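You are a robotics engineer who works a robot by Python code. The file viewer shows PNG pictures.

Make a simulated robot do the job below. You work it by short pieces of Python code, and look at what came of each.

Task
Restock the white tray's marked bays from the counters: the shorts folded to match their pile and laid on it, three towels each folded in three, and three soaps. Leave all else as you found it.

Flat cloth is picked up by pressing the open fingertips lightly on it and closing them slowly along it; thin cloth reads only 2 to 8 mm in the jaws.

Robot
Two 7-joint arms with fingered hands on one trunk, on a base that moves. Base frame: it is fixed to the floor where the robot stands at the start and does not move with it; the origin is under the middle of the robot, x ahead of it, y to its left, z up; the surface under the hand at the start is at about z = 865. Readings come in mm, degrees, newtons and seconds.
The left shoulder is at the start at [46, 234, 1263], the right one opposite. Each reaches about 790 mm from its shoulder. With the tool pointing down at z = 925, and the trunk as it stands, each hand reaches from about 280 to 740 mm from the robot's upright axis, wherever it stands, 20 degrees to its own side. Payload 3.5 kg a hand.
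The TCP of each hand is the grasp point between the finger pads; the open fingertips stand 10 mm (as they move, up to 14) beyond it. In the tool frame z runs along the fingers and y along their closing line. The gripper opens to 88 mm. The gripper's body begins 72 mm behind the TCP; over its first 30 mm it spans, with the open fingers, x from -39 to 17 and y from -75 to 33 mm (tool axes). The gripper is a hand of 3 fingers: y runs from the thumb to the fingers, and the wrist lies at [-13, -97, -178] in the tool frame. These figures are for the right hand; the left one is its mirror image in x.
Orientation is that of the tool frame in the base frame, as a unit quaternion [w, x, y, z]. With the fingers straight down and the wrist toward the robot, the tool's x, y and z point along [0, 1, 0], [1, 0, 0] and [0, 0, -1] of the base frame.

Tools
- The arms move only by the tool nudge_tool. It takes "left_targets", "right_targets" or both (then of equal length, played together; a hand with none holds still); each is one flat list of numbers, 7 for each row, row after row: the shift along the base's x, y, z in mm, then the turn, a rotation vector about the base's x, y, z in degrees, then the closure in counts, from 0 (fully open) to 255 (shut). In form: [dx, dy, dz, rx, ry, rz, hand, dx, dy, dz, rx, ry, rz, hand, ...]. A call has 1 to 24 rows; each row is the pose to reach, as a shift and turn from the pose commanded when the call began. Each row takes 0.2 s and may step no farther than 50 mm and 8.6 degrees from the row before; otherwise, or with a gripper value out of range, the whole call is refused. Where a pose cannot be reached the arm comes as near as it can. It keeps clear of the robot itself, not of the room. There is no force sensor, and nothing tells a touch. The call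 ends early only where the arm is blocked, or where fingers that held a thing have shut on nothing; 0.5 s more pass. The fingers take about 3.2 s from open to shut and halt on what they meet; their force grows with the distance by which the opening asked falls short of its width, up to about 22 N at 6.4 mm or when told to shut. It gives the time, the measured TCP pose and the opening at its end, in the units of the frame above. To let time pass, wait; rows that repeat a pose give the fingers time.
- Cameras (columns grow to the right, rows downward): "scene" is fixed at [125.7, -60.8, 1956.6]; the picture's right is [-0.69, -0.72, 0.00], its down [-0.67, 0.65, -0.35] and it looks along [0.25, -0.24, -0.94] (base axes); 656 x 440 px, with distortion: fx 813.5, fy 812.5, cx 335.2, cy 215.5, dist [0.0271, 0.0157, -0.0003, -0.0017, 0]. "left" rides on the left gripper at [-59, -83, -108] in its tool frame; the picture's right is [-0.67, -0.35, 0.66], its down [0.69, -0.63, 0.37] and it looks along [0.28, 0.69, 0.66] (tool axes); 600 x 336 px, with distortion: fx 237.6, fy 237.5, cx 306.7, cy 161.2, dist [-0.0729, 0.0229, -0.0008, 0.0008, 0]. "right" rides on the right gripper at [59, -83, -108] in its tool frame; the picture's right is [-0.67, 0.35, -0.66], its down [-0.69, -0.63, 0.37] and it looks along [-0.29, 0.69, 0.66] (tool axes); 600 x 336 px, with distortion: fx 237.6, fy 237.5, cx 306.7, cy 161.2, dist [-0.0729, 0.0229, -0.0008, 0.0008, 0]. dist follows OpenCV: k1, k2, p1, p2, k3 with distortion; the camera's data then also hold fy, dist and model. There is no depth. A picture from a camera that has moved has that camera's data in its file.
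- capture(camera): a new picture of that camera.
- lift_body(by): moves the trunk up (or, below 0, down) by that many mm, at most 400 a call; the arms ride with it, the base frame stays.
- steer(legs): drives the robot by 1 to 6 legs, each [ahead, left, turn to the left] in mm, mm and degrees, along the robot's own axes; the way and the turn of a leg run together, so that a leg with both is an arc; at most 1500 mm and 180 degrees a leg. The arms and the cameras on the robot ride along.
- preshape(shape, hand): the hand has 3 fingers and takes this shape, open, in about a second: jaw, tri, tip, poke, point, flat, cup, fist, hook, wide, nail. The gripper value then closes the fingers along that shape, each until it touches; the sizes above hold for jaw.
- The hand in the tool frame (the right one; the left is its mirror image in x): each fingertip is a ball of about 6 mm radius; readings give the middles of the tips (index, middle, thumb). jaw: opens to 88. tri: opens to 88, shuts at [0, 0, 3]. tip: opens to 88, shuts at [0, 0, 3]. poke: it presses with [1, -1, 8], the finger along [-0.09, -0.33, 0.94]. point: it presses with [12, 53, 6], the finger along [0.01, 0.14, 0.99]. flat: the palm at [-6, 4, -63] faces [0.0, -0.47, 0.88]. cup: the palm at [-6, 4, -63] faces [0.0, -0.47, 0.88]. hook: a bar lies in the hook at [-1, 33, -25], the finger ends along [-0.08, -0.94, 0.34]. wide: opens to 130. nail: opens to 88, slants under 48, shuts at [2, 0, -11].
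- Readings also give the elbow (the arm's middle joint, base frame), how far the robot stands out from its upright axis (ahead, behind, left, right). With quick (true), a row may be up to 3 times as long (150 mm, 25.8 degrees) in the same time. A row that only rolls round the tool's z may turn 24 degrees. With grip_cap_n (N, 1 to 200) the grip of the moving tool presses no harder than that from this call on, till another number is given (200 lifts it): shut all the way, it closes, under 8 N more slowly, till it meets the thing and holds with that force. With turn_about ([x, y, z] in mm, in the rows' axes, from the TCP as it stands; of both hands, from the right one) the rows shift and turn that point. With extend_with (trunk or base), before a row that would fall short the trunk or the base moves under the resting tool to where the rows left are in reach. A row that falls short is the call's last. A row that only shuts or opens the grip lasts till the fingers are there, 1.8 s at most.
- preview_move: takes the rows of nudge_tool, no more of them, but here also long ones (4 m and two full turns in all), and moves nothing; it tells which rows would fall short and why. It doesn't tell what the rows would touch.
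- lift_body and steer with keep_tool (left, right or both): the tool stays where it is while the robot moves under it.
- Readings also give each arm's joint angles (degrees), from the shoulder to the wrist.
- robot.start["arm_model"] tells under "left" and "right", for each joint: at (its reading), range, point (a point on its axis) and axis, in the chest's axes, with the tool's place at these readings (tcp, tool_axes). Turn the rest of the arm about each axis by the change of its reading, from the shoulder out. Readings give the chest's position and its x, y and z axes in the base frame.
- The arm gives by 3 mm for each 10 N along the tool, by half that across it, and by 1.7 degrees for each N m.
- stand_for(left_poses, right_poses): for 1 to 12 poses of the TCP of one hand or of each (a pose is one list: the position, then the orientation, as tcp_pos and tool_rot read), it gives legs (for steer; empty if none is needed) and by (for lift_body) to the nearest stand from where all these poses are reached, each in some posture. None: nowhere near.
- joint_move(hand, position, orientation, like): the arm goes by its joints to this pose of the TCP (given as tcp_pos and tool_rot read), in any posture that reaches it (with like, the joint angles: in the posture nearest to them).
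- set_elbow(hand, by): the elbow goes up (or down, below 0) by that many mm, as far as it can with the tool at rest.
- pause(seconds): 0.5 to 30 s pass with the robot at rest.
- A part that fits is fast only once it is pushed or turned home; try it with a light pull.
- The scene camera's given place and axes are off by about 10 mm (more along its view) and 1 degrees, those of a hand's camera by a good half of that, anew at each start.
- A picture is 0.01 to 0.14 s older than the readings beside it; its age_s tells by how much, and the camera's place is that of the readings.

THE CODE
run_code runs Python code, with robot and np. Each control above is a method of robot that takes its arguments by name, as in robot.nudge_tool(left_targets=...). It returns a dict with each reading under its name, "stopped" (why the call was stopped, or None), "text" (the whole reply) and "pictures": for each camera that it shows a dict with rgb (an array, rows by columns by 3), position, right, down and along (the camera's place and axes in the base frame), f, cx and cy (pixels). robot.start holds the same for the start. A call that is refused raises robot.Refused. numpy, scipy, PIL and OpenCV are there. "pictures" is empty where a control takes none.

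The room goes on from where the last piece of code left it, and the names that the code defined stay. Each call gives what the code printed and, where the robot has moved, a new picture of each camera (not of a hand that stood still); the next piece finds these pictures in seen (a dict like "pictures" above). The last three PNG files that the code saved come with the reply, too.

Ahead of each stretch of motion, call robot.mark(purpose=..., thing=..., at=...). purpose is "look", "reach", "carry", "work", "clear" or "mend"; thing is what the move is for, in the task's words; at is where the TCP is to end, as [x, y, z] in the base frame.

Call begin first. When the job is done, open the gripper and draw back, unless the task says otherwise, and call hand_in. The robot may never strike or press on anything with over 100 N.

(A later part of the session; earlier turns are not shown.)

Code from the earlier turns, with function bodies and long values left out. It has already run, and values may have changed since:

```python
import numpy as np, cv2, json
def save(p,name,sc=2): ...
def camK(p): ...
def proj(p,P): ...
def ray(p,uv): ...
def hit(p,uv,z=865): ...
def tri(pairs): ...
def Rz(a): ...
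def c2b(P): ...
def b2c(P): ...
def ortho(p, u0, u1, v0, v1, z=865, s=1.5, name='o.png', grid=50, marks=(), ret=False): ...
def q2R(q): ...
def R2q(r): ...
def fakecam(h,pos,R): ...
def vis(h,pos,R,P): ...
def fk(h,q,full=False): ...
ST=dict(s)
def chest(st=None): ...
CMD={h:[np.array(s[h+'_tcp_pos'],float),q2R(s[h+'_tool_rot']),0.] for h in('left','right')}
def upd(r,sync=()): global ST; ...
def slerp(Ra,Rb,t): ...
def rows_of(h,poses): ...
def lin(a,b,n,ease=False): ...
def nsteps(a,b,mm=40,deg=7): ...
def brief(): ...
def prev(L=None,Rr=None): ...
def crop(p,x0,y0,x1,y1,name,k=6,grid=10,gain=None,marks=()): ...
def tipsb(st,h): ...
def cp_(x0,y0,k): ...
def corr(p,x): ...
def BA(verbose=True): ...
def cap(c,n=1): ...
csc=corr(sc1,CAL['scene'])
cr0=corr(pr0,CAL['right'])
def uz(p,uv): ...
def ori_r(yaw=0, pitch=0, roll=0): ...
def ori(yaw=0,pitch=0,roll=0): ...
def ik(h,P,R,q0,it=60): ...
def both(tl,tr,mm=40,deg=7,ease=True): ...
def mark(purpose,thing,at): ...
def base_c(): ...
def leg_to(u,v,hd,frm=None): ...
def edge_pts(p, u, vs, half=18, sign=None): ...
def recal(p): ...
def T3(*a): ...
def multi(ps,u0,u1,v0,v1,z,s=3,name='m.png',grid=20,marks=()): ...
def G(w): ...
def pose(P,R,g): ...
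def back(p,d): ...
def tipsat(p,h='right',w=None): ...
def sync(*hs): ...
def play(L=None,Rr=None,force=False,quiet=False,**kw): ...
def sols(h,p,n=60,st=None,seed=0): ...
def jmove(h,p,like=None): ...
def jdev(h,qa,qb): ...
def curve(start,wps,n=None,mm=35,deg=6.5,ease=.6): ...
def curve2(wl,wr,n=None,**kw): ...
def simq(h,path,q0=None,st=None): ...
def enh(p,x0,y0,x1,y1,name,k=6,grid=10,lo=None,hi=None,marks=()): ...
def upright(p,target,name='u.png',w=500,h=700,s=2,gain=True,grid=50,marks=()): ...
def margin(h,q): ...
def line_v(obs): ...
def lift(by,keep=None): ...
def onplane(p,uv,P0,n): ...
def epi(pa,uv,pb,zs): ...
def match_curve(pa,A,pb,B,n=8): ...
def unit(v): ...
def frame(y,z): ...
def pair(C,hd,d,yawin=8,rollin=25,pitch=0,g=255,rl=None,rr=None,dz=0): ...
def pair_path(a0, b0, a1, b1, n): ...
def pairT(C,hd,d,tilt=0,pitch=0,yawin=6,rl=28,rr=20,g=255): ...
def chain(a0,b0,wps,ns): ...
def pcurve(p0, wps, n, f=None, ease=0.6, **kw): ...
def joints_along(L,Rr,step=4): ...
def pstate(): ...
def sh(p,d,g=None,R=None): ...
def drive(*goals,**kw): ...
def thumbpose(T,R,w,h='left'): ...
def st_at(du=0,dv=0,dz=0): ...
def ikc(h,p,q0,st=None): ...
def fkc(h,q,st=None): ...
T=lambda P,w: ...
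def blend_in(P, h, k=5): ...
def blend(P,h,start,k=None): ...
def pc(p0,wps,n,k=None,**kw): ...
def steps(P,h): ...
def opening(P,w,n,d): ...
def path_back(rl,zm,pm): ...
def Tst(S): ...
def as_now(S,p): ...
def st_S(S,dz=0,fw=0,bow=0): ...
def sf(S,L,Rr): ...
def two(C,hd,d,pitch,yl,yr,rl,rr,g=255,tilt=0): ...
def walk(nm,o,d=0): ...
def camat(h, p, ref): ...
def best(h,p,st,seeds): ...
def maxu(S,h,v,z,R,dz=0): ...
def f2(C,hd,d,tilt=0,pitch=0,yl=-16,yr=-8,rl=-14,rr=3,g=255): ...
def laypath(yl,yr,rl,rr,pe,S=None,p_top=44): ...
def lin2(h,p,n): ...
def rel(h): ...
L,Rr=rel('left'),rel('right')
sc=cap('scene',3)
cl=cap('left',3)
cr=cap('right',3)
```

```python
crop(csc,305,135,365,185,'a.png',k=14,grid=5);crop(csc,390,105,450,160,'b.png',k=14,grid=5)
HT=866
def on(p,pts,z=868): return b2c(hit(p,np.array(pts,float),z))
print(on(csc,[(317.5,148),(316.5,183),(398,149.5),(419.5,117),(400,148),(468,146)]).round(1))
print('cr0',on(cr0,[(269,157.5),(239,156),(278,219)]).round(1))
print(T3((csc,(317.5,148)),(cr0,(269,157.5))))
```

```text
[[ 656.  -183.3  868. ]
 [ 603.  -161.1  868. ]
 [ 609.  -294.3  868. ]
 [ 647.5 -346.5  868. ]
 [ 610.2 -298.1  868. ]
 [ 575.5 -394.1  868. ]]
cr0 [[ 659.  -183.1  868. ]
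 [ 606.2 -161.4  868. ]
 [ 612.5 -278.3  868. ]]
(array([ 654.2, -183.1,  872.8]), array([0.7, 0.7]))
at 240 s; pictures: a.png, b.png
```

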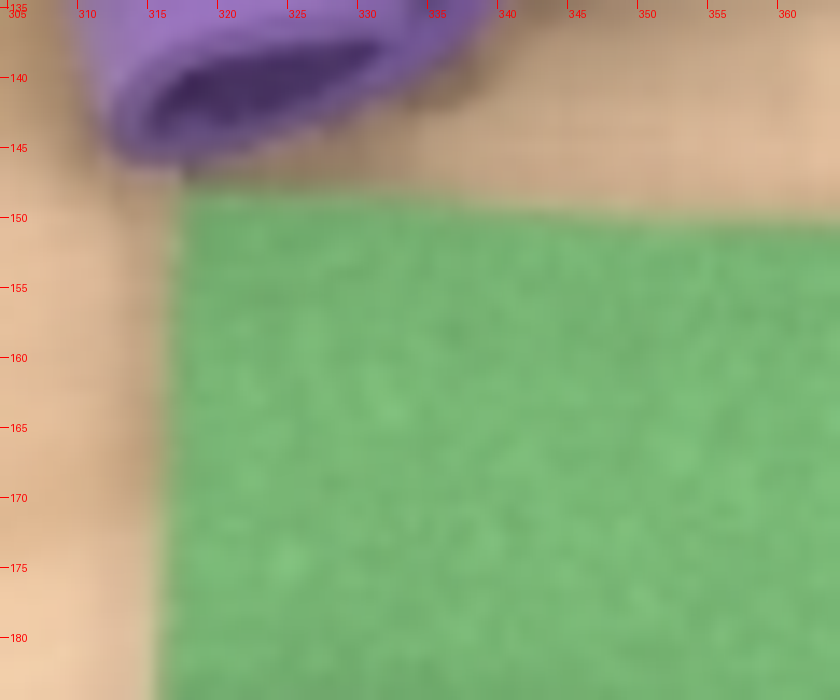

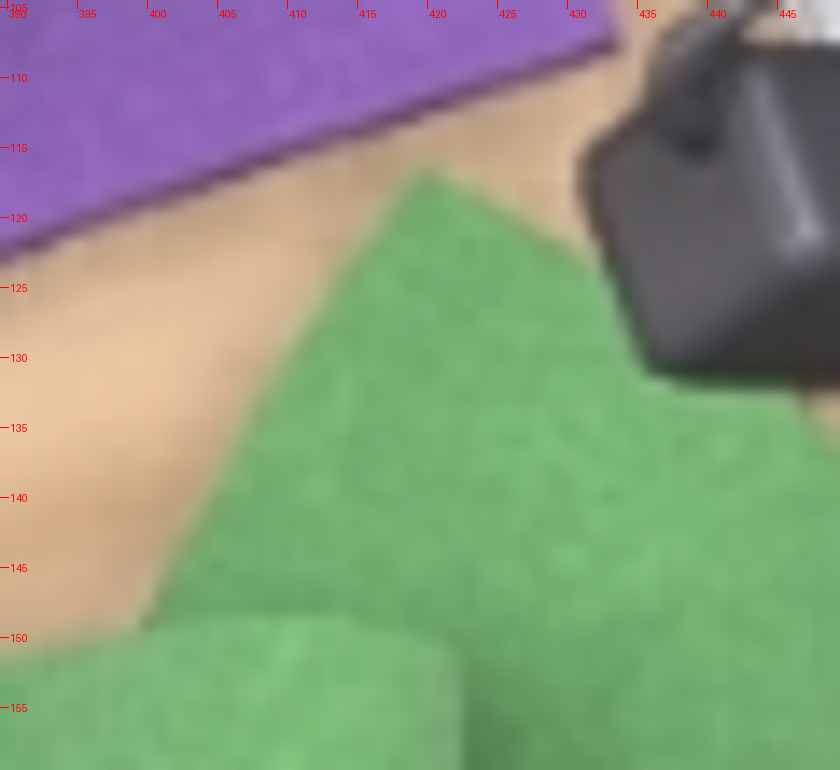

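```python
def tdp(corner,yaw,side,inset=22,w=30,out=+1,z=872,pitch=0,roll=0,lap=4):
    # corner of the cloth; yaw = tool y; out=+1: the edge is on the fingers' side, -1: on the thumb's; side=+1: corner is the left one
    y=np.array([np.cos(np.radians(yaw)),np.sin(np.radians(yaw))]);l=np.array([-y[1],y[0]])
    P=np.array(corner[:2])-side*inset*l-out*(lap+w/2+6)*y
    return pose([P[0],P[1],z],ori(yaw,pitch,roll),G(w))
gL=tdp((655,-183),-23,+1,24,32);gR=tdp((647,-346),37,-1,21,32)
print(b2c(gL[0]),b2c(gR[0]))
L,Rr=curve2([pose([520,-330,1010],ori(-24,5,-8),G(40)),sh(gL,[-8,-8,75]),sh(gL,[0,0,38])],[pose([515,-500,1015],ori(10,5,0),G(40)),sh(gR,[-8,-10,75]),sh(gR,[0,0,38])])
print(len(L),prev(L+[gL],Rr+[gR]));joints_along(L,Rr,5)
```

```text
[ 621.7 -194.9  872. ] [ 613.6 -344.9  872. ]
14 every row is in reach
l 4 [  62   22  -66  117   65 -132  149] 0 tcp [ 468. -405. 1010.] elb [ 547.  -91. 1111.] wr [ 376. -315. 1167.]
l 9 [  48   57  -57  131   65 -109  123] 0 tcp [ 585. -239.  982.] elb [ 577.   99. 1143.] wr [ 497. -177. 1154.]
l 13 [ 40  61 -59 123  52 -92 110] 0 tcp [ 622. -195.  910.] elb [ 560.  136. 1132.] wr [ 535. -147. 1090.]
r 4 [ 50  57 -47 111  70 -66  46] 0 tcp [ 478. -557. 1015.] elb [  88. -656. 1154.] wr [ 360. -566. 1179.]
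r 9 [ 65  27 -58  86  82 -67  22] 0 tcp [ 582. -390.  980.] elb [ 240. -573. 1138.] wr [ 497. -446. 1157.]
r 13 [ 65  13 -61  64  85 -60   1] 0 tcp [ 614. -345.  910.] elb [ 275. -511. 1116.] wr [ 545. -415. 1088.]
at 240 s; pictures: scene
```

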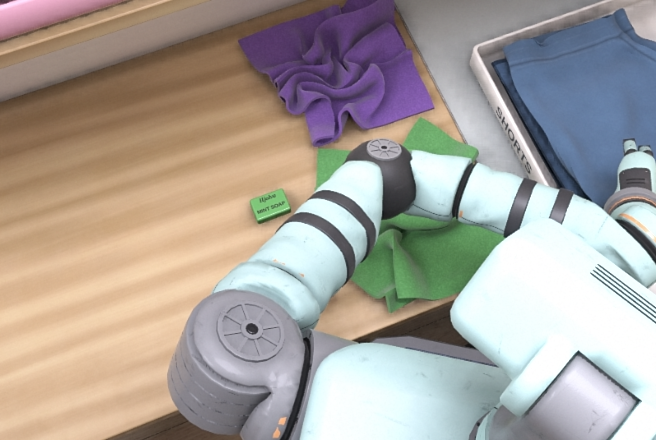

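```python
mark('reach','green towel, two corners of a short edge',(gL[0]+gR[0])/2)
r=play(L,Rr)
sc=cap('scene',3);cl=cap('left',3);cr=cap('right',3)
def tipmarks(p,pose_,h,w):
    M=pose_[1].as_matrix();sx=1 if h=='right' else -1
    T=[[5*sx,w/2+6,3],[-9*sx,w/2+6,3],[0,-w/2-6,2]]
    return [proj(p,pose_[0]+M@np.array(t,float)+[0,0,-1]) for t in T]
crop(cl,200,130,440,336,'a.png',k=5,grid=20,marks=tipmarks(cl,gL,'left',32));crop(cr,160,130,400,336,'b.png',k=5,grid=20,marks=tipmarks(cr,gR,'right',32))
```

```text
t=244.2 left c=[ 621.9 -194.2  910. ] err=[0.2 0.7 0. ] 0.4deg w=33.2 q=[39, 61, -59, 123, 52, -93, 111]
   right c=[ 614.3 -342.8  909.7] err=[ 0.7  2.  -0.3] 0.1deg w=31.0 q=[64, 13, -61, 65, 84, -61, 2]
at 244 s; pictures: scene, right, left, a.png, b.png
```

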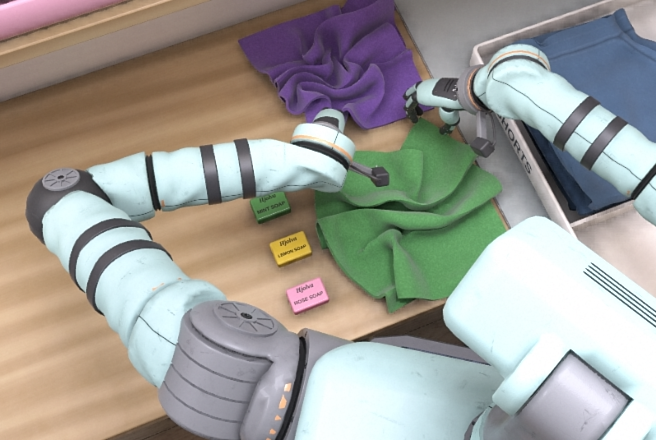

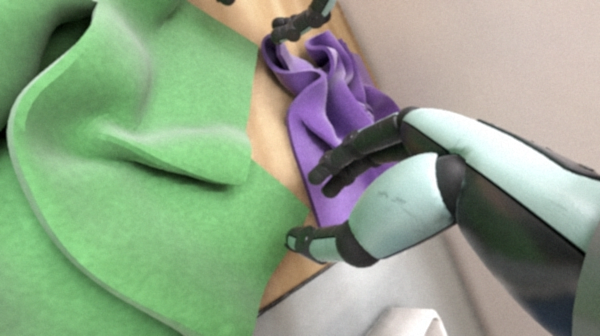

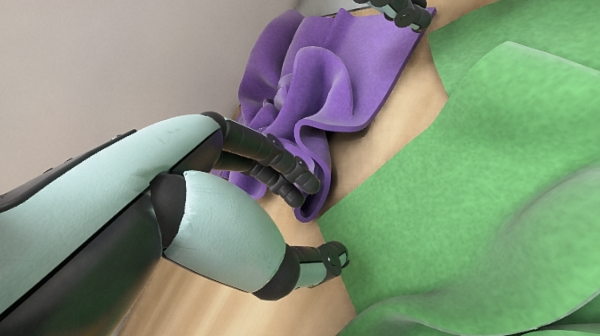

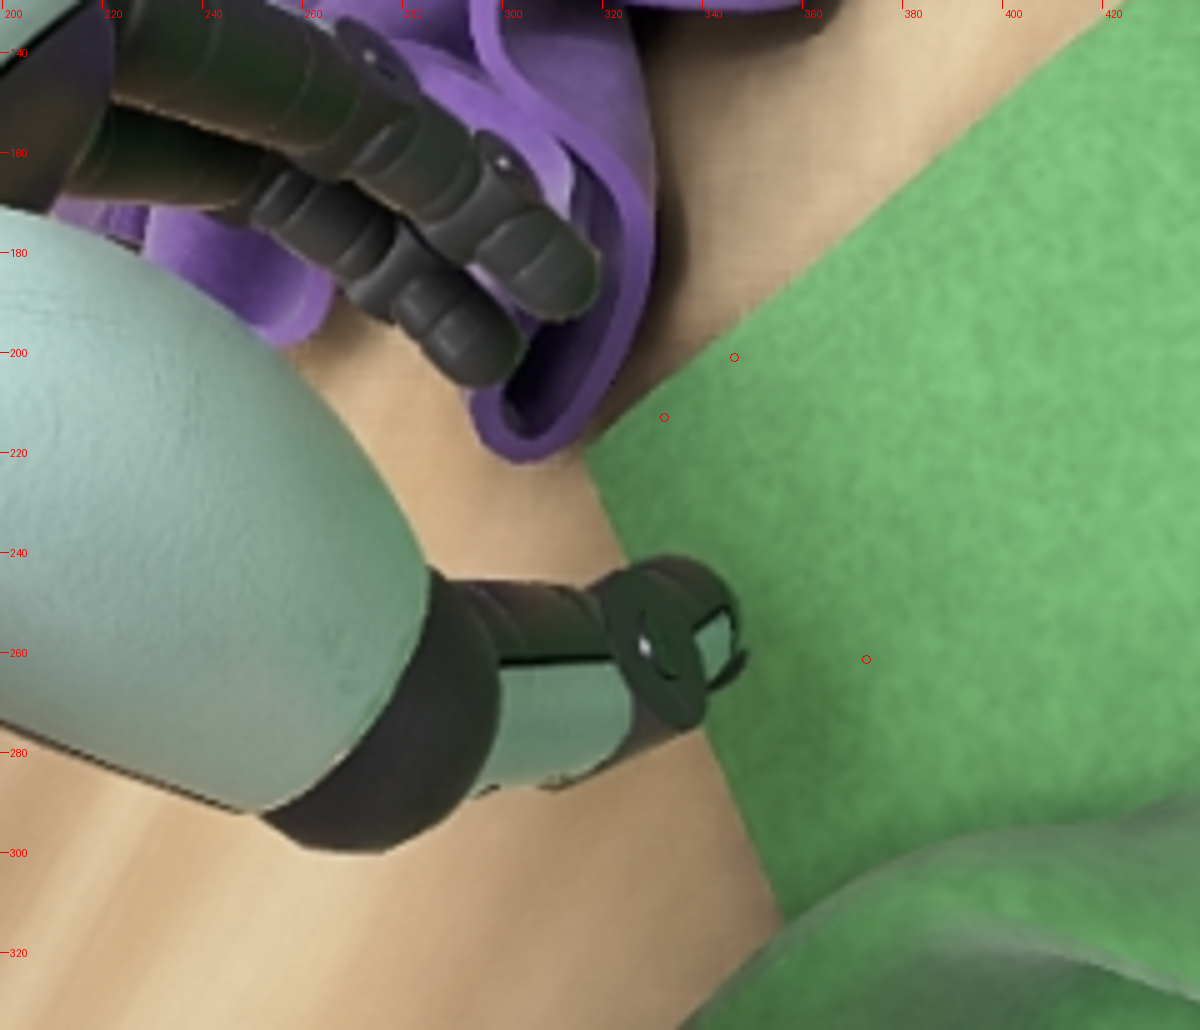

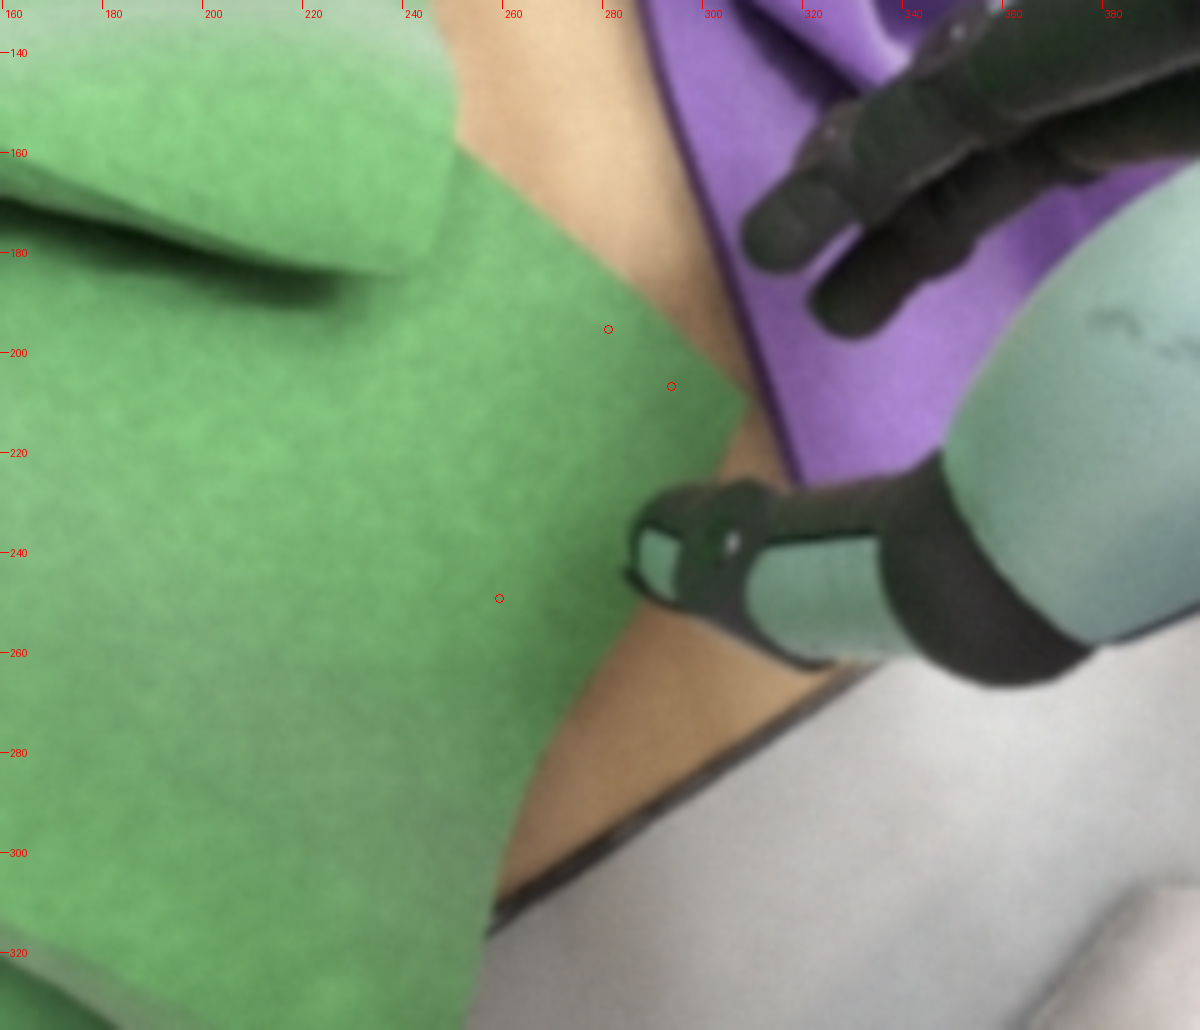

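```python
clP,crP=cl,cr
def down_close(gL=None,gR=None,n=4,show=True):
    L=curve(CMD['left'],[gL],n=n,ease=.8) if gL else None;Rr=curve(CMD['right'],[gR],n=n,ease=.8) if gR else None
    if L and Rr and len(L)!=len(Rr): L,Rr=curve2([gL],[gR],n=n,ease=.8)
    r=play(L,Rr)
    return r
r=down_close(gL,gR)
for h in('left','right'):print(h,[np.round(b2c(t),1) for t in tipsb(ST,h)])
```

```text
t=245.5 left c=[ 621.5 -195.   876.8] err=[-0.2 -0.1  4.8] 0.4deg w=34.0 q=[36, 58, -60, 118, 45, -88, 109]
   right c=[ 613.8 -342.4  877.9] err=[0.2 2.5 5.9] 0.2deg w=31.8 q=[62, 10, -61, 59, 84, -57, -4]
left [array([ 640.2, -207.8,  873.6]), array([ 645.5, -195.5,  874.5]), array([ 601.5, -186.2,  874.6])]
right [array([ 628.4, -325.2,  873.9]), array([ 636.7, -336.9,  874.9]), array([ 595.8, -356.2,  874.6])]
at 245 s; pictures: scene, right, left
```

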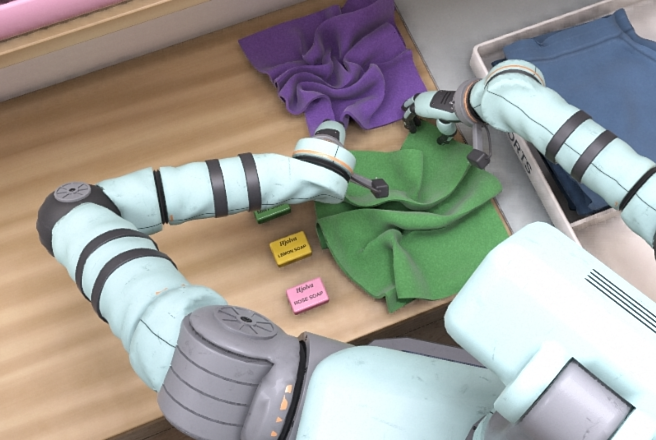

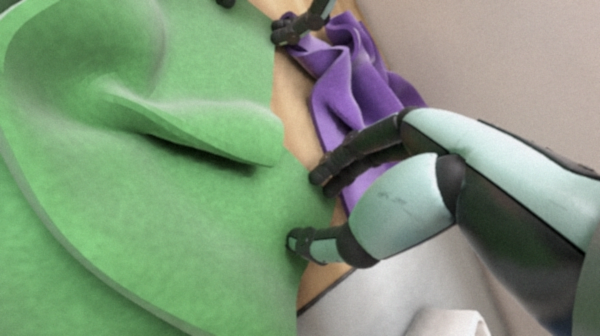

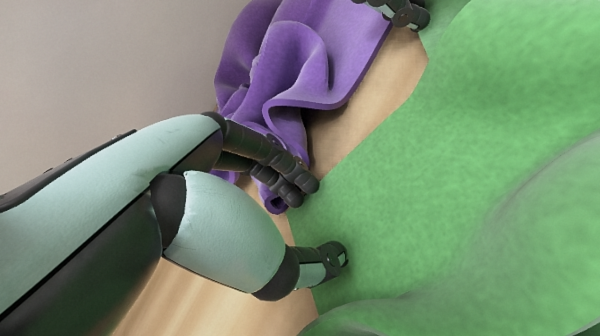

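```python
def closing(P,w,n=6,dz=3):
    return [sh(P,[0,0,dz*min(1,(i+1)/2)],g=G(w*(1-(i+1)/n))) for i in range(n)]+[sh(P,[0,0,dz],g=255)]
L,Rr=closing(gL,32),closing(gR,32)
r=play(L,Rr)
L,Rr=curve2([sh(CMD['left'],[-14,4,45],R=ori(-18,3,-2))],[sh(CMD['right'],[-14,-6,45],R=ori(28,3,2))],n=4)
mark('carry','green towel',(L[-1][0]+Rr[-1][0])/2)
r=play(L,Rr)
sc=cap('scene',3);cl=cap('left',3);cr=cap('right',3)
crop(cl,200,130,440,336,'a.png',k=5,grid=20);crop(cr,160,130,400,336,'b.png',k=5,grid=20)
```

```text
t=247.6 left c=[ 621.8 -195.4  876.5] err=[ 0.1 -0.5  1.5] 0.2deg w=10.0 q=[36, 58, -60, 119, 45, -88, 109]
   right c=[ 614.1 -342.8  877.2] err=[0.5 2.1 2.2] 0.1deg w=5.8 q=[62, 10, -61, 60, 83, -57, -4]
t=249.7 left c=[ 608.3 -191.   920.4] err=[ 0.6 -0.1  0.4] 0.2deg w=4.2 q=[36, 60, -57, 128, 50, -101, 120]
   right c=[ 600.2 -350.8  919.8] err=[ 0.6  0.1 -0.2] 0.3deg w=3.0 q=[61, 18, -60, 76, 76, -59, 18]
at 250 s; pictures: scene, right, left, a.png, b.png
```

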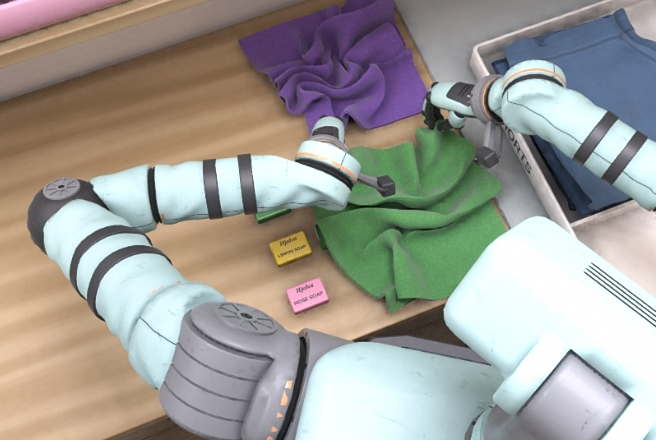

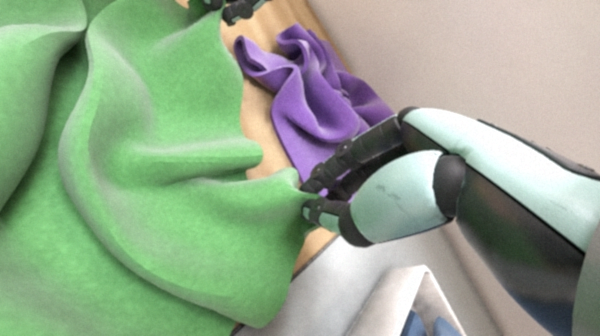

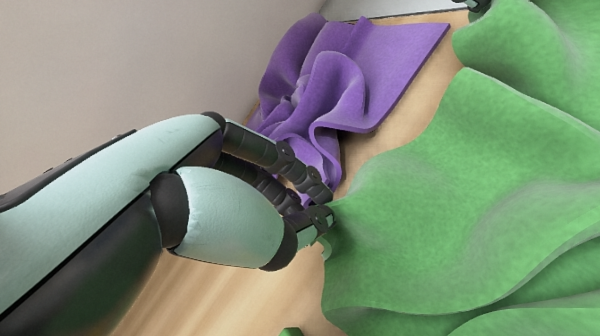

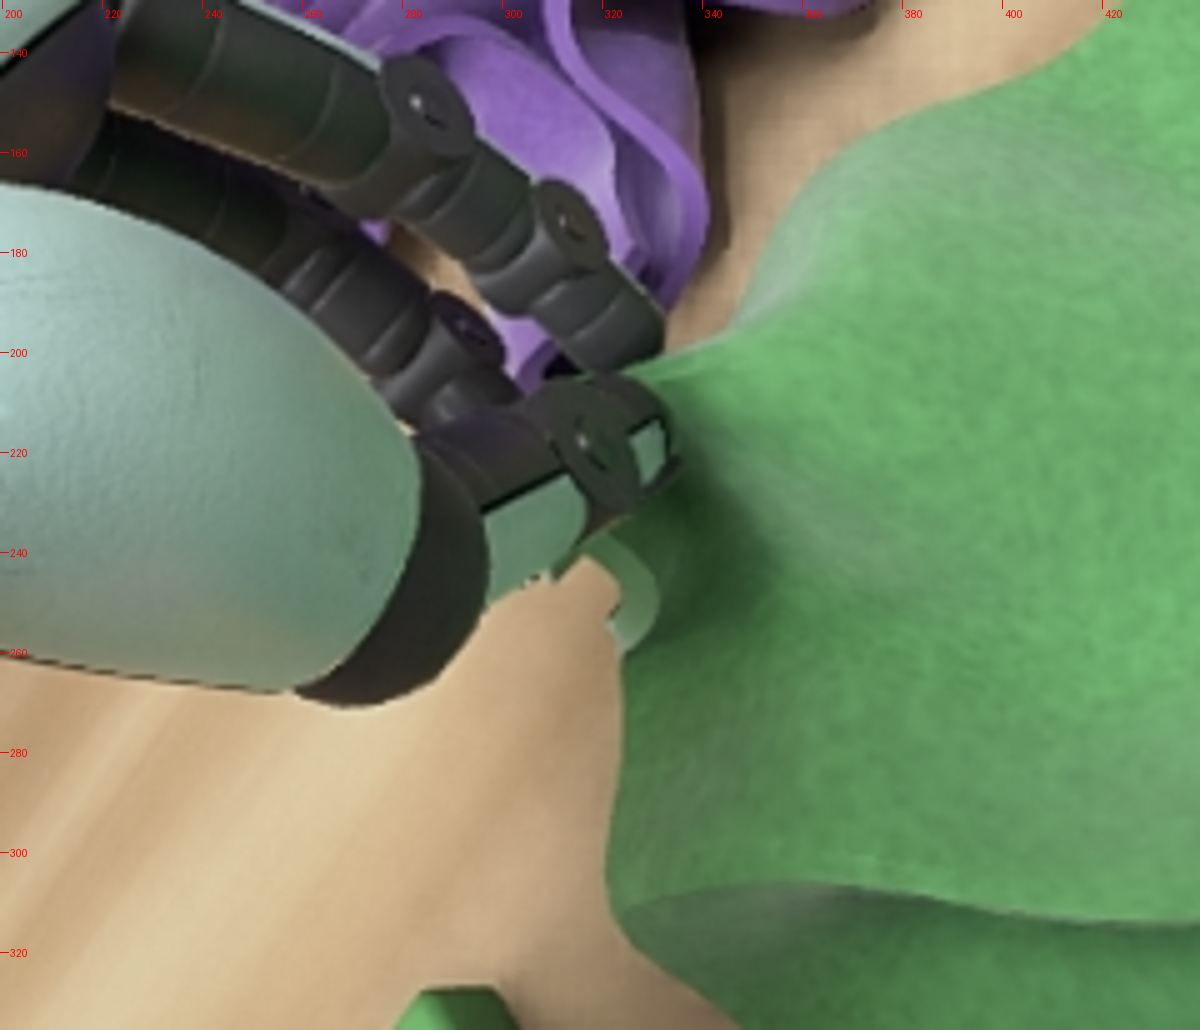

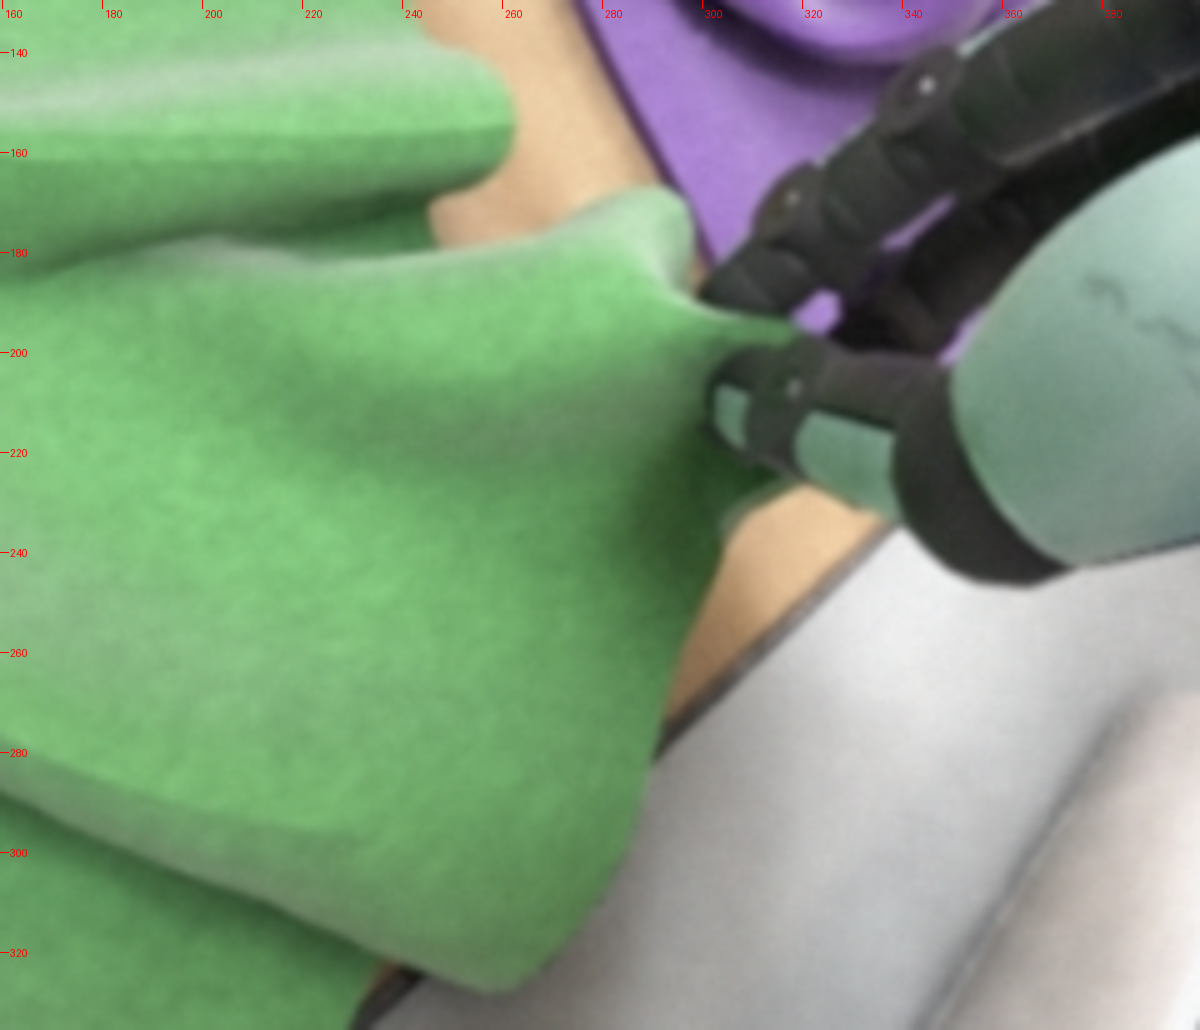

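```python
def tg(C,hd,d,pitch,yi=0,ro=0,g=255): return two(C,hd,d,pitch,-yi,yi,-ro,ro,g)
for C,hd,pit in [((500,-300,1330),-15,10),((500,-320,1330),-22,25),((500,-340,1330),-25,45),((510,-300,1200),-18,10),((510,-320,1200),-22,25)]:
    m=tg((545,-280,1050),-10,195,8);e=tg(C,hd,225,pit)
    L,Rr=curve2([m[0],e[0]],[m[1],e[1]])
    print(C,hd,pit,prev(L,Rr)[:200]);joints_along(L,Rr,100)
```

```text
(500, -300, 1330) -15 10 left hand would fall short: row 6, 7, 8, 9, 10, 11, 12, 13, 14, 15, 16 (row 6: joint 4, 6 at its end (1 is at the shoulder); short by 20.0 mm and 1.0 degrees; another posture of the arm reaches the la
l 15 [ 111   71  -50  131  155 -154  163] 0 tcp [ 529. -191. 1330.] elb [ 565.   83. 1409.] wr [ 409. -144. 1490.]
r 15 [  97   45  -39  113  117 -129  110] 0 tcp [ 471. -409. 1330.] elb [ 222. -605. 1340.] wr [ 347. -391. 1486.]
(500, -320, 1330) -22 25 left hand would fall short: row 6, 7, 8, 9, 10, 11, 12, 13, 14, 15, 16 (row 6: joint 4, 6 at its end (1 is at the shoulder); short by 21.0 mm and 1.0 degrees; another posture of the arm reaches the la
l 15 [ 101   66  -42  138  143 -163  165] 0 tcp [ 542. -216. 1330.] elb [ 585.   61. 1375.] wr [ 396. -141. 1452.]
r 15 [  93   47  -37  127  106 -135  123] 0 tcp [ 458. -424. 1330.] elb [ 212. -616. 1324.] wr [ 300. -374. 1451.]
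(500, -340, 1330) -25 45 left hand would fall short: row 6, 7, 8, 9, 10, 11, 12, 13, 14, 15, 16 (row 6: joint 4, 6 at its end (1 is at the shoulder); short by 22.0 mm and 1.0 degrees; another posture of the arm reaches the la
l 15 [ 101   62  -51  143  120 -163  164] 17 tcp [ 548. -238. 1330.] elb [ 590.   38. 1369.] wr [ 384. -159. 1404.]
r 15 [  80   43  -34  140   81 -142  122] 0 tcp [ 452. -442. 1330.] elb [ 215. -622. 1255.] wr [ 270. -371. 1385.]
(510, -300, 1200) -18 10 left hand would fall short: row 6, 7, 8, 9, 10, 11, 12 (row 6: joint 4, 6 at its end (1 is at the shoulder); short by 21.0 mm and 1.0 degrees; another posture of the arm reaches the last pose; with ex
l 11 [  79   64  -41  143  141 -163  171] 9 tcp [ 545. -193. 1200.] elb [ 605.   72. 1286.] wr [ 438. -149. 1364.]
r 11 [  80   40  -44  126   98 -129  117] 0 tcp [ 475. -407. 1200.] elb [ 229. -612. 1245.] wr [ 349. -378. 1361.]
(510, -320, 1200) -22 25 left hand would fall short: row 6, 7, 8, 9, 10, 11, 12 (row 6: the arm would meet the robot's body; short by 10.0 mm and 1.0 degrees; another posture of the arm reaches the last pose; with extend_with
l 11 [  85   59  -53  143  125 -163  171] 28 tcp [ 552. -216. 1200.] elb [ 607.   37. 1297.] wr [ 418. -175. 1340.]
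r 11 [  71   40  -44  136   81 -134  121] 0 tcp [ 468. -424. 1200.] elb [ 212. -617. 1200.] wr [ 313. -375. 1317.]
at 250 s; pictures: scene
```

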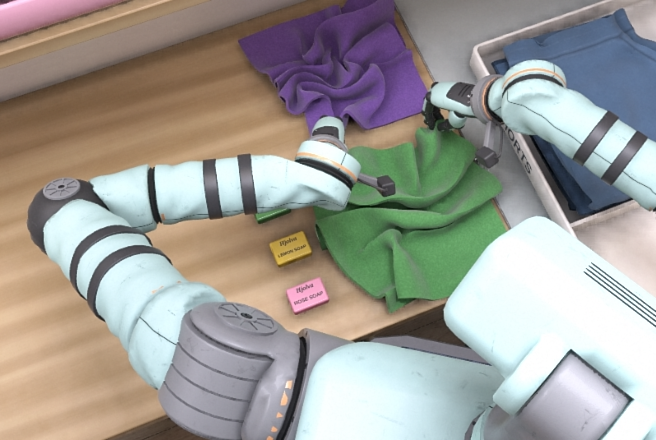

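```python
S2=(15,-90,-17)
st=st_S(S2)
m=tg((540,-262,1080),-12,200,12);e=tg((440,-228,1335),-17,228,20)
for nm,ps in (('now',(CMD['left'],CMD['right'])),('mid',m),('end',e)):
    print(nm,[(ikc(h,p,ST[h+'_joint angles'],st)[0].round(),round(ikc(h,p,ST[h+'_joint angles'],st)[1]),fkc(h,ikc(h,p,ST[h+'_joint angles'],st)[0],st)[2][3].round()) for h,p in zip(('left','right'),ps)])
mark('carry','green towel',(e[0][0]+e[1][0])/2)
r=drive(S2,keep_tool='both')
L,Rr=curve2([m[0],e[0]],[m[1],e[1]])
print(len(L),prev(L,Rr)[:300]);joints_along(L,Rr,4)
```

```text
now [(array([ 62.,  29., -62.,  76.,  51., -74.,  85.]), 0, array([ 399.,  122., 1124.])), (array([ 64.,  25., -51.,  49.,  91., -55.,  -6.]), 0, array([ 233., -457., 1132.]))]
mid [(array([  67.,   38.,  -53.,  106.,   65., -112.,  109.]), 0, array([ 415.,  155., 1170.])), (array([ 61.,  43., -46., 106.,  62., -97.,  88.]), 0, array([ 186., -535., 1159.]))]
end [(array([  96.,   53.,  -41.,  119.,  112., -138.,  126.]), 0, array([ 413.,  182., 1340.])), (array([  98.,   61.,  -46.,  122.,  109., -127.,  119.]), 0, array([ 163., -554., 1360.]))]
drive [[-139.0, 2.0, 17.0]] -> [ 13.8 -88.7 -17.1] None
t=253.7 left c=[ 608.3 -193.8  920.1] err=[0. 0. 0.] 0.0deg w=4.2 q=[61, 30, -61, 78, 51, -75, 85]
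   right c=[ 600.1 -353.9  919.9] err=[0. 0. 0.] 0.0deg w=3.0 q=[63, 25, -50, 50, 89, -56, -5]
16 every row is in reach
l 3 [ 63  35 -57  94  56 -94  97] 0 tcp [ 585. -179. 1001.] elb [ 409.  145. 1145.] wr [ 476. -134. 1168.]
l 7 [  70   41  -50  113   73 -120  113] 0 tcp [ 545. -155. 1129.] elb [ 422.  160. 1194.] wr [ 413. -114. 1280.]
l 11 [  84   49  -44  121   98 -134  124] 0 tcp [ 502. -133. 1255.] elb [ 426.  176. 1280.] wr [ 365.  -81. 1394.]
l 15 [  96   54  -42  120  112 -137  126] 0 tcp [ 473. -119. 1335.] elb [ 413.  185. 1344.] wr [ 334.  -62. 1469.]
r 3 [ 61  39 -53  82  67 -62  44] 0 tcp [ 565. -359.  985.] elb [ 196. -521. 1147.] wr [ 454. -395. 1155.]
r 7 [ 65  47 -49 109  66 -99  93] 0 tcp [ 508. -359. 1103.] elb [ 184. -549. 1186.] wr [ 376. -347. 1255.]
r 11 [  80   55  -44  122   91 -121  111] 0 tcp [ 447. -349. 1240.] elb [ 182. -561. 1273.] wr [ 304. -323. 1379.]
r 15 [  97   60  -44  122  110 -130  121] 0 tcp [ 407. -337. 1335.] elb [ 168. -554. 1355.] wr [ 256. -305. 1469.]
at 254 s; pictures: scene
```

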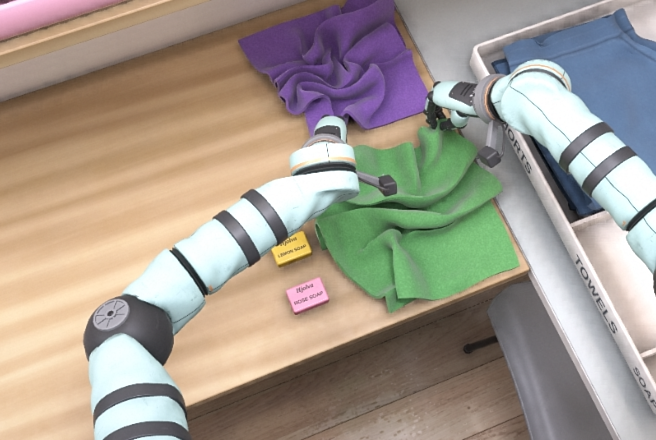

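```python
m=tg((540,-275,1080),-8,200,15);e=tg((445,-272,1335),-10,228,35)
L,Rr=curve2([m[0],e[0]],[m[1],e[1]],n=20,ease=.8)
print(len(L),prev(L,Rr)[:300]);joints_along(L,Rr,10)
mark('carry','green towel',(e[0][0]+e[1][0])/2)
r=play(L,Rr)
sc=cap('scene',3);cl=cap('left',3);cr=cap('right',3)
save(sc,'a.png',2);save(cl,'b.png',2);save(cr,'c.png',2)
```

```text
20 every row is in reach
l 9 [  68   35  -50  113   68 -130  122] 0 tcp [ 538. -172. 1127.] elb [ 419.  135. 1172.] wr [ 394. -136. 1265.]
l 19 [  99   43  -50  124  110 -160  153] 0 tcp [ 465. -160. 1335.] elb [ 421.  124. 1342.] wr [ 286. -116. 1424.]
r 9 [ 61  49 -46 111  60 -90  84] 0 tcp [ 514. -377. 1109.] elb [ 168. -559. 1175.] wr [ 366. -365. 1248.]
r 19 [  77   66  -31  129   82 -108   97] 0 tcp [ 425. -384. 1335.] elb [ 130. -594. 1289.] wr [ 245. -366. 1421.]
t=258.9 left c=[ 464.6 -159.  1334.8] err=[-0.2  0.7 -0.2] 0.3deg w=4.0 q=[110, 51, -63, 125, 102, -138, 146]
   right c=[ 424.4 -382.1 1336. ] err=[-0.8  2.2  1. ] 0.2deg w=2.8 q=[78, 64, -30, 129, 83, -110, 98]
at 259 s; pictures: scene, right, left, a.png, b.png, c.png
```

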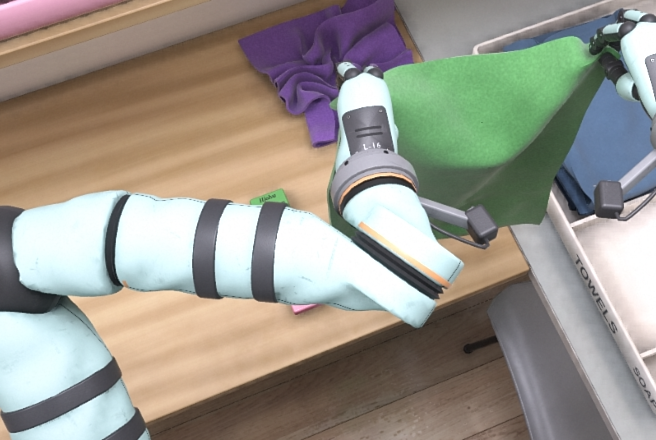

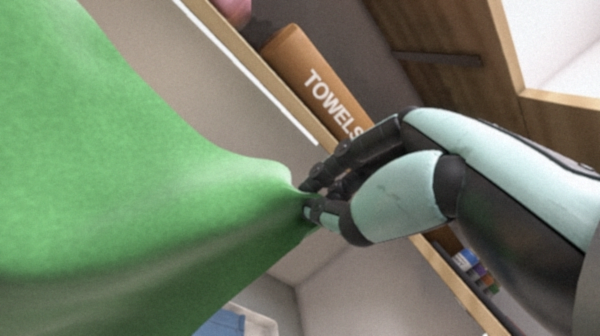

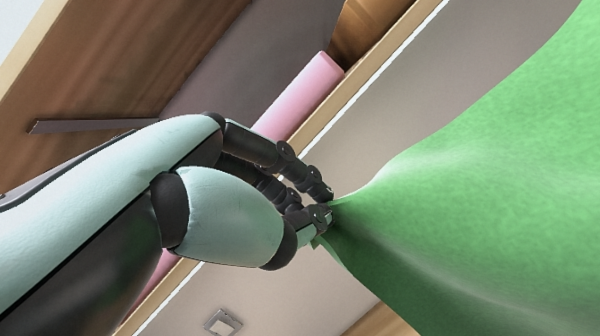

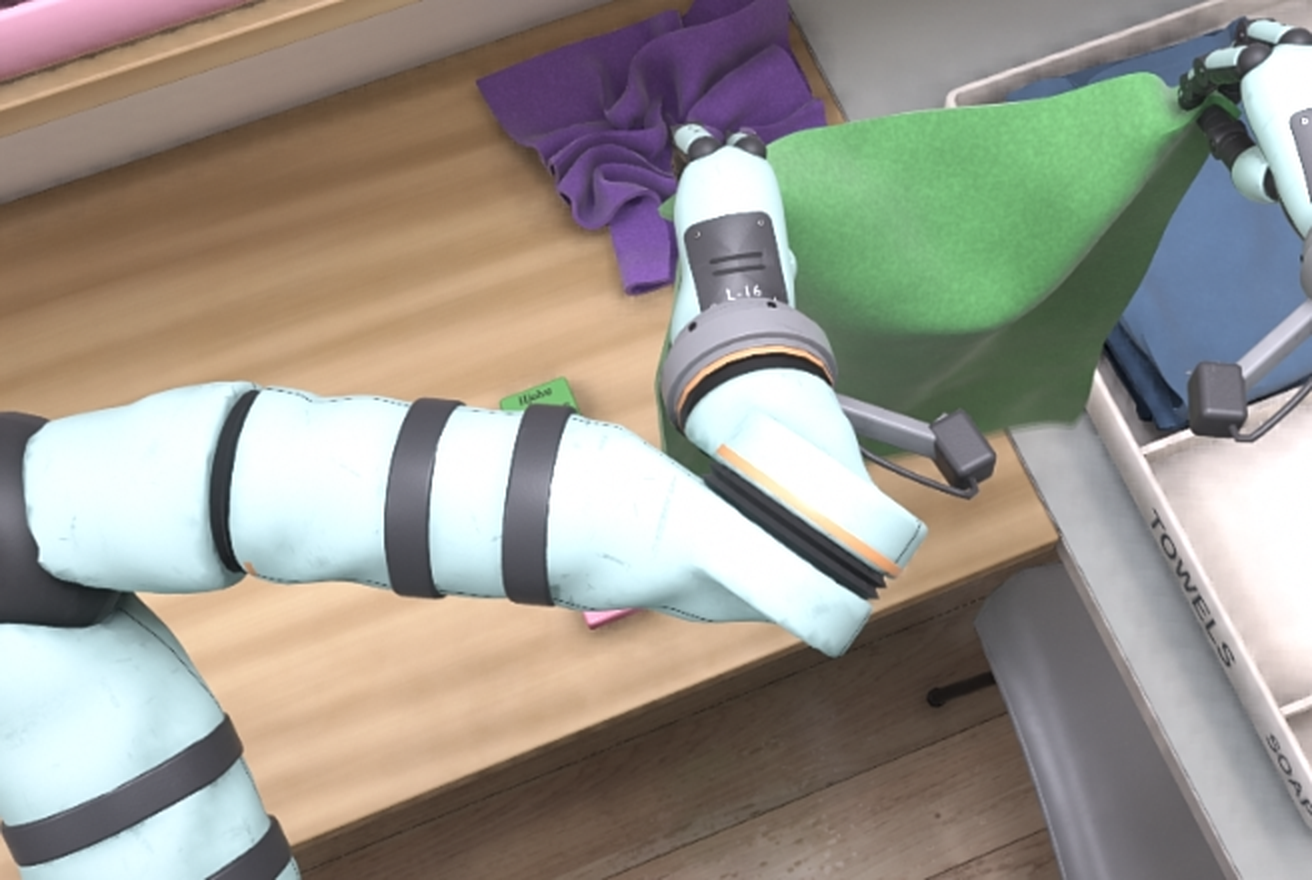

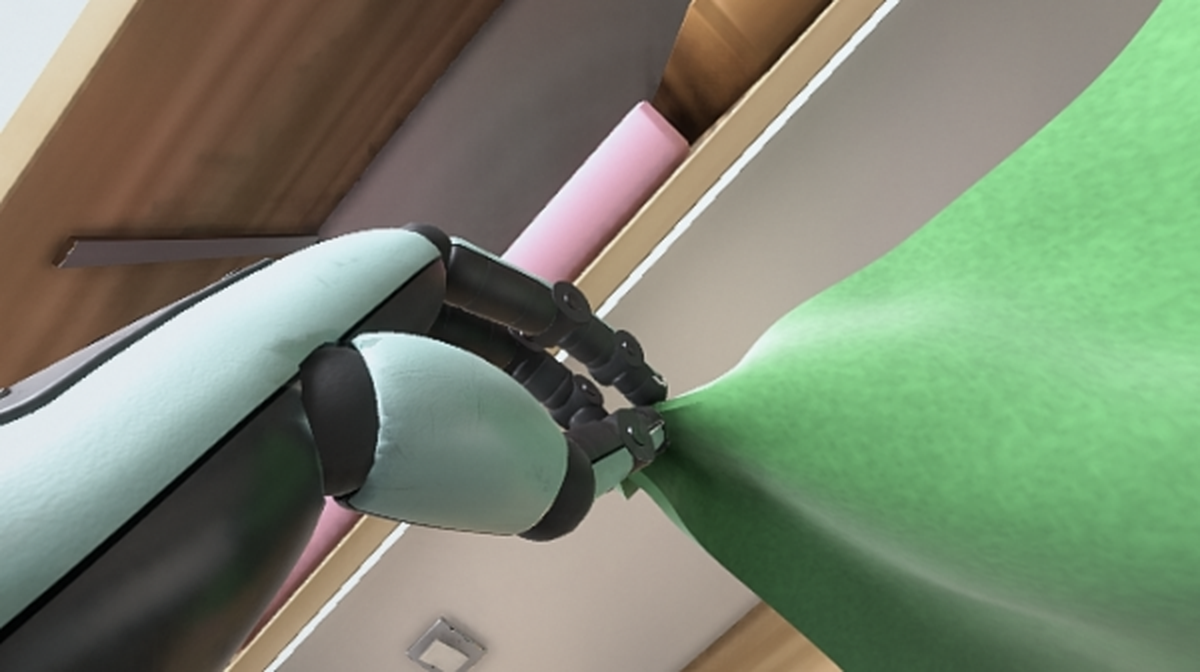

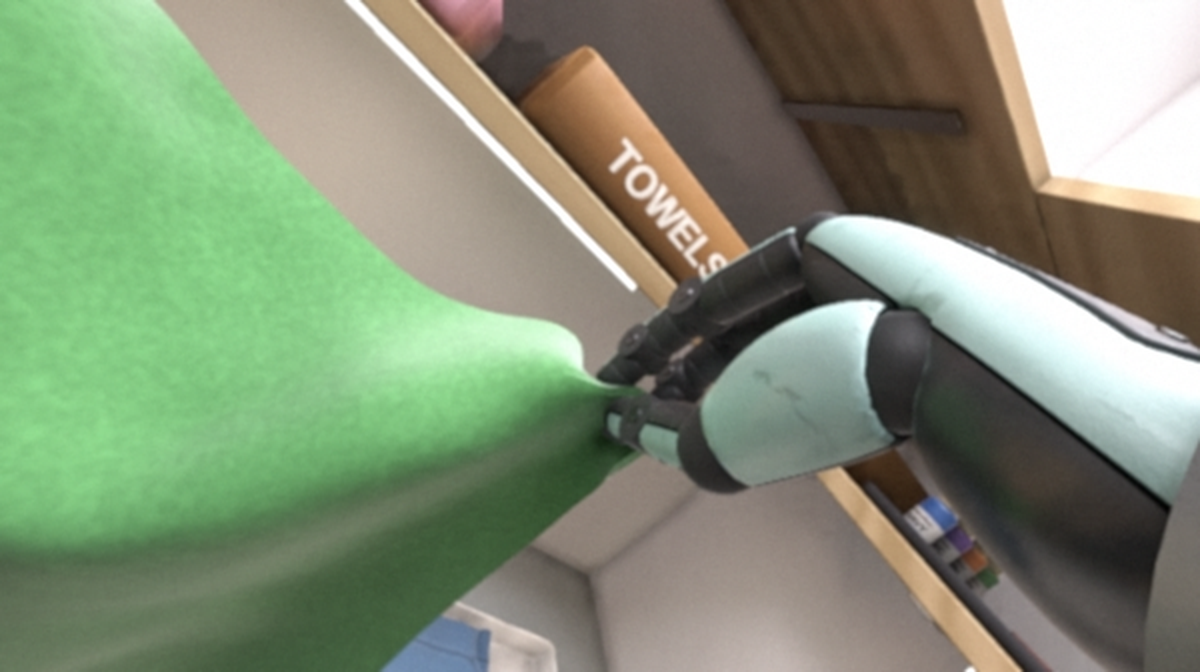

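```python
def gmask(p):
    a=p['rgb'].astype(int);return (a[...,1]>a[...,0]+15)&(a[...,1]>a[...,2]+18)
E_sc=[(385,70),(410,64),(470,56),(530,46),(570,37),(585,44)]
E_l=[(335,202),(365,185),(390,158),(430,138),(480,100),(540,55),(565,25),(581,0)]
E_r=[(300,193),(290,172),(275,161),(245,155),(215,145),(170,110),(120,50),(75,0)]
m1=match_curve(cl,E_l,sc,[(340,95),(360,80)]+E_sc,n=8);m2=match_curve(cr,E_r,sc,E_sc+[(597,55)],n=8);m3=match_curve(cl,E_l,cr,E_r,n=8)
for m in(m1,m2,m3):print(np.c_[b2c(m[:,:3]),m[:,3]].round(1))
for z in (880,900,920,940):print(z,on(sc,[(541,223),(500,227),(333,225)],z).round().tolist())
```

```text
[[ 488.5 -169.  1325.5    0.1]
 [ 495.3 -197.1 1316.9    0.2]
 [ 494.1 -225.6 1313.5    0.2]
 [ 491.6 -252.8 1307.3    0.2]
 [ 487.1 -278.1 1305.2    0.3]
 [ 483.6 -302.1 1302.8    0.2]
 [ 478.7 -321.7 1305.     0.2]
 [ 470.8 -333.2 1314.3    0.2]]
[[ 433.2 -374.9 1334.3    0. ]
 [ 457.3 -356.6 1332.     0.1]
 [ 470.8 -334.5 1313.7    0. ]
 [ 481.3 -307.6 1305.     0. ]
 [ 487.2 -280.2 1304.3    0. ]
 [ 490.1 -255.3 1308.9    0. ]
 [ 493.3 -232.6 1312.3    0.1]
 [ 494.2 -213.5 1315.7    0.2]]
[[-305.9 -306.8 1619.8    0. ]
 [ 915.3 -207.2 1144.2    0. ]
 [ 481.3 -222.9 1319.1    0. ]
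 [ 562.9 -281.9 1272.5    0. ]
 [ 475.2 -270.9 1311.4    0. ]
 [ 440.1 -267.6 1326.7    0. ]
 [ 470.9 -314.1 1309.3    0. ]
 [ 473.3 -336.  1313.     0.1]]
880 [[421.0, -434.0, 880.0], [437.0, -377.0, 880.0], [528.0, -158.0, 880.0]]
900 [[416.0, -426.0, 900.0], [431.0, -370.0, 900.0], [520.0, -155.0, 900.0]]
920 [[410.0, -418.0, 920.0], [426.0, -363.0, 920.0], [513.0, -152.0, 920.0]]
940 [[405.0, -410.0, 940.0], [420.0, -357.0, 940.0], [506.0, -149.0, 940.0]]
at 259 s; pictures: none, as the robot has not moved
```

```python
def ft(C,hd,d,tilt=0,pitch=0,yi=0,ro=0,g=255): return two(C,hd,d,pitch,-yi,yi,-ro,ro,g,tilt)
VC=115
def seqprev(S,keys,n=20,**kw):
    ps=[ft(k[:3],k[3],k[4],0,k[5],**kw) for k in keys]
    Ls=[as_now(S,p[0]) for p in ps];Rs=[as_now(S,p[1]) for p in ps]
    L,Rr=curve2(Ls,Rs);t=prev(L,Rr);return t,L,Rr
for ub in (-40,-55,-70):
    S=(ub,VC,0)
    keys=[(345,VC,1285,0,250,25),(450,VC,1200,0,250,15),(620,VC,1020,0,250,12),(512,VC,892,0,250,25),(440,VC,960,0,250,25),(330,VC,930,0,250,52),(300,VC,880,0,250,68),(352,VC,866,0,250,68),(400,VC,990,0,250,30),(540,VC,990,0,250,0),(625,VC,890,0,250,-8),(618,VC,877,0,230,-5)]
    t,L,Rr=seqprev(S,keys,ro=4)
    print(ub,len(L),t[:600])
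    SL=simq('left',L);SR=simq('right',Rr)
    print([int(x[1]) for x in SL if x[1]>0],[int(x[1]) for x in SR if x[1]>0]);print([x[0].astype(int).tolist() for x in SL[::8]]);print(SL[-1])
```

```text
-40 50 every row is in reach
[] []
[[110, 53, -62, 128, 104, -137, 146], [83, 62, -49, 133, 93, -119, 124], [67, 37, -53, 78, 54, -74, 78], [30, 42, -55, 124, 10, -90, 105], [16, 36, -71, 106, -49, -88, 136], [44, 35, -39, 105, 50, -96, 85], [67, 14, -41, 30, 58, -62, 43]]
(array([ 63.,  15., -43.,  38.,  54., -61.,  49.]), 0, array([ 386.,   52., 1118.]))
-55 50 every row is in reach
[6] [4]
[[109, 54, -62, 128, 103, -137, 145], [81, 60, -48, 128, 89, -116, 119], [68, 35, -54, 72, 54, -70, 75], [31, 42, -55, 122, 9, -88, 105], [17, 36, -69, 105, -49, -85, 135], [46, 34, -39, 101, 50, -93, 83], [73, 10, -49, 16, 68, -54, 35]]
(array([ 71.,  11., -51.,  20.,  65., -52.,  39.]), 0, array([ 386.,   13., 1146.]))
-70 50 left hand would fall short: row 23, 24 (row 23: the arm is stretched; short by 13.0 mm and 1.0 degrees; the last pose is in reach with the trunk moved by -100.0 mm; with extend_with the robot looks for a place from which the rows are in reach)
right hand would fall short: row 23, 24 (row 23: the arm is stretched; short by 14.0 mm and 1.0 degrees; the last pose is in reach with the trunk moved by -100.0 mm; with extend_with the robot looks for a place from which the rows are in reach)
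[19, 81, 22] [1, 24, 18, 20]
[[108, 54, -61, 128, 102, -136, 144], [79, 58, -48, 123, 86, -113, 113], [70, 33, -54, 66, 54, -66, 71], [32, 41, -54, 120, 8, -86, 104], [18, 35, -67, 104, -48, -82, 133], [48, 34, -39, 96, 50, -91, 80], [77, 13, -87, 20, 102, -46, 35]]
(array([ 77.,  16., -95.,  25., 101., -42.,  44.]), 22, array([ 398.,   27., 1163.]))
at 263 s; pictures: scene
```

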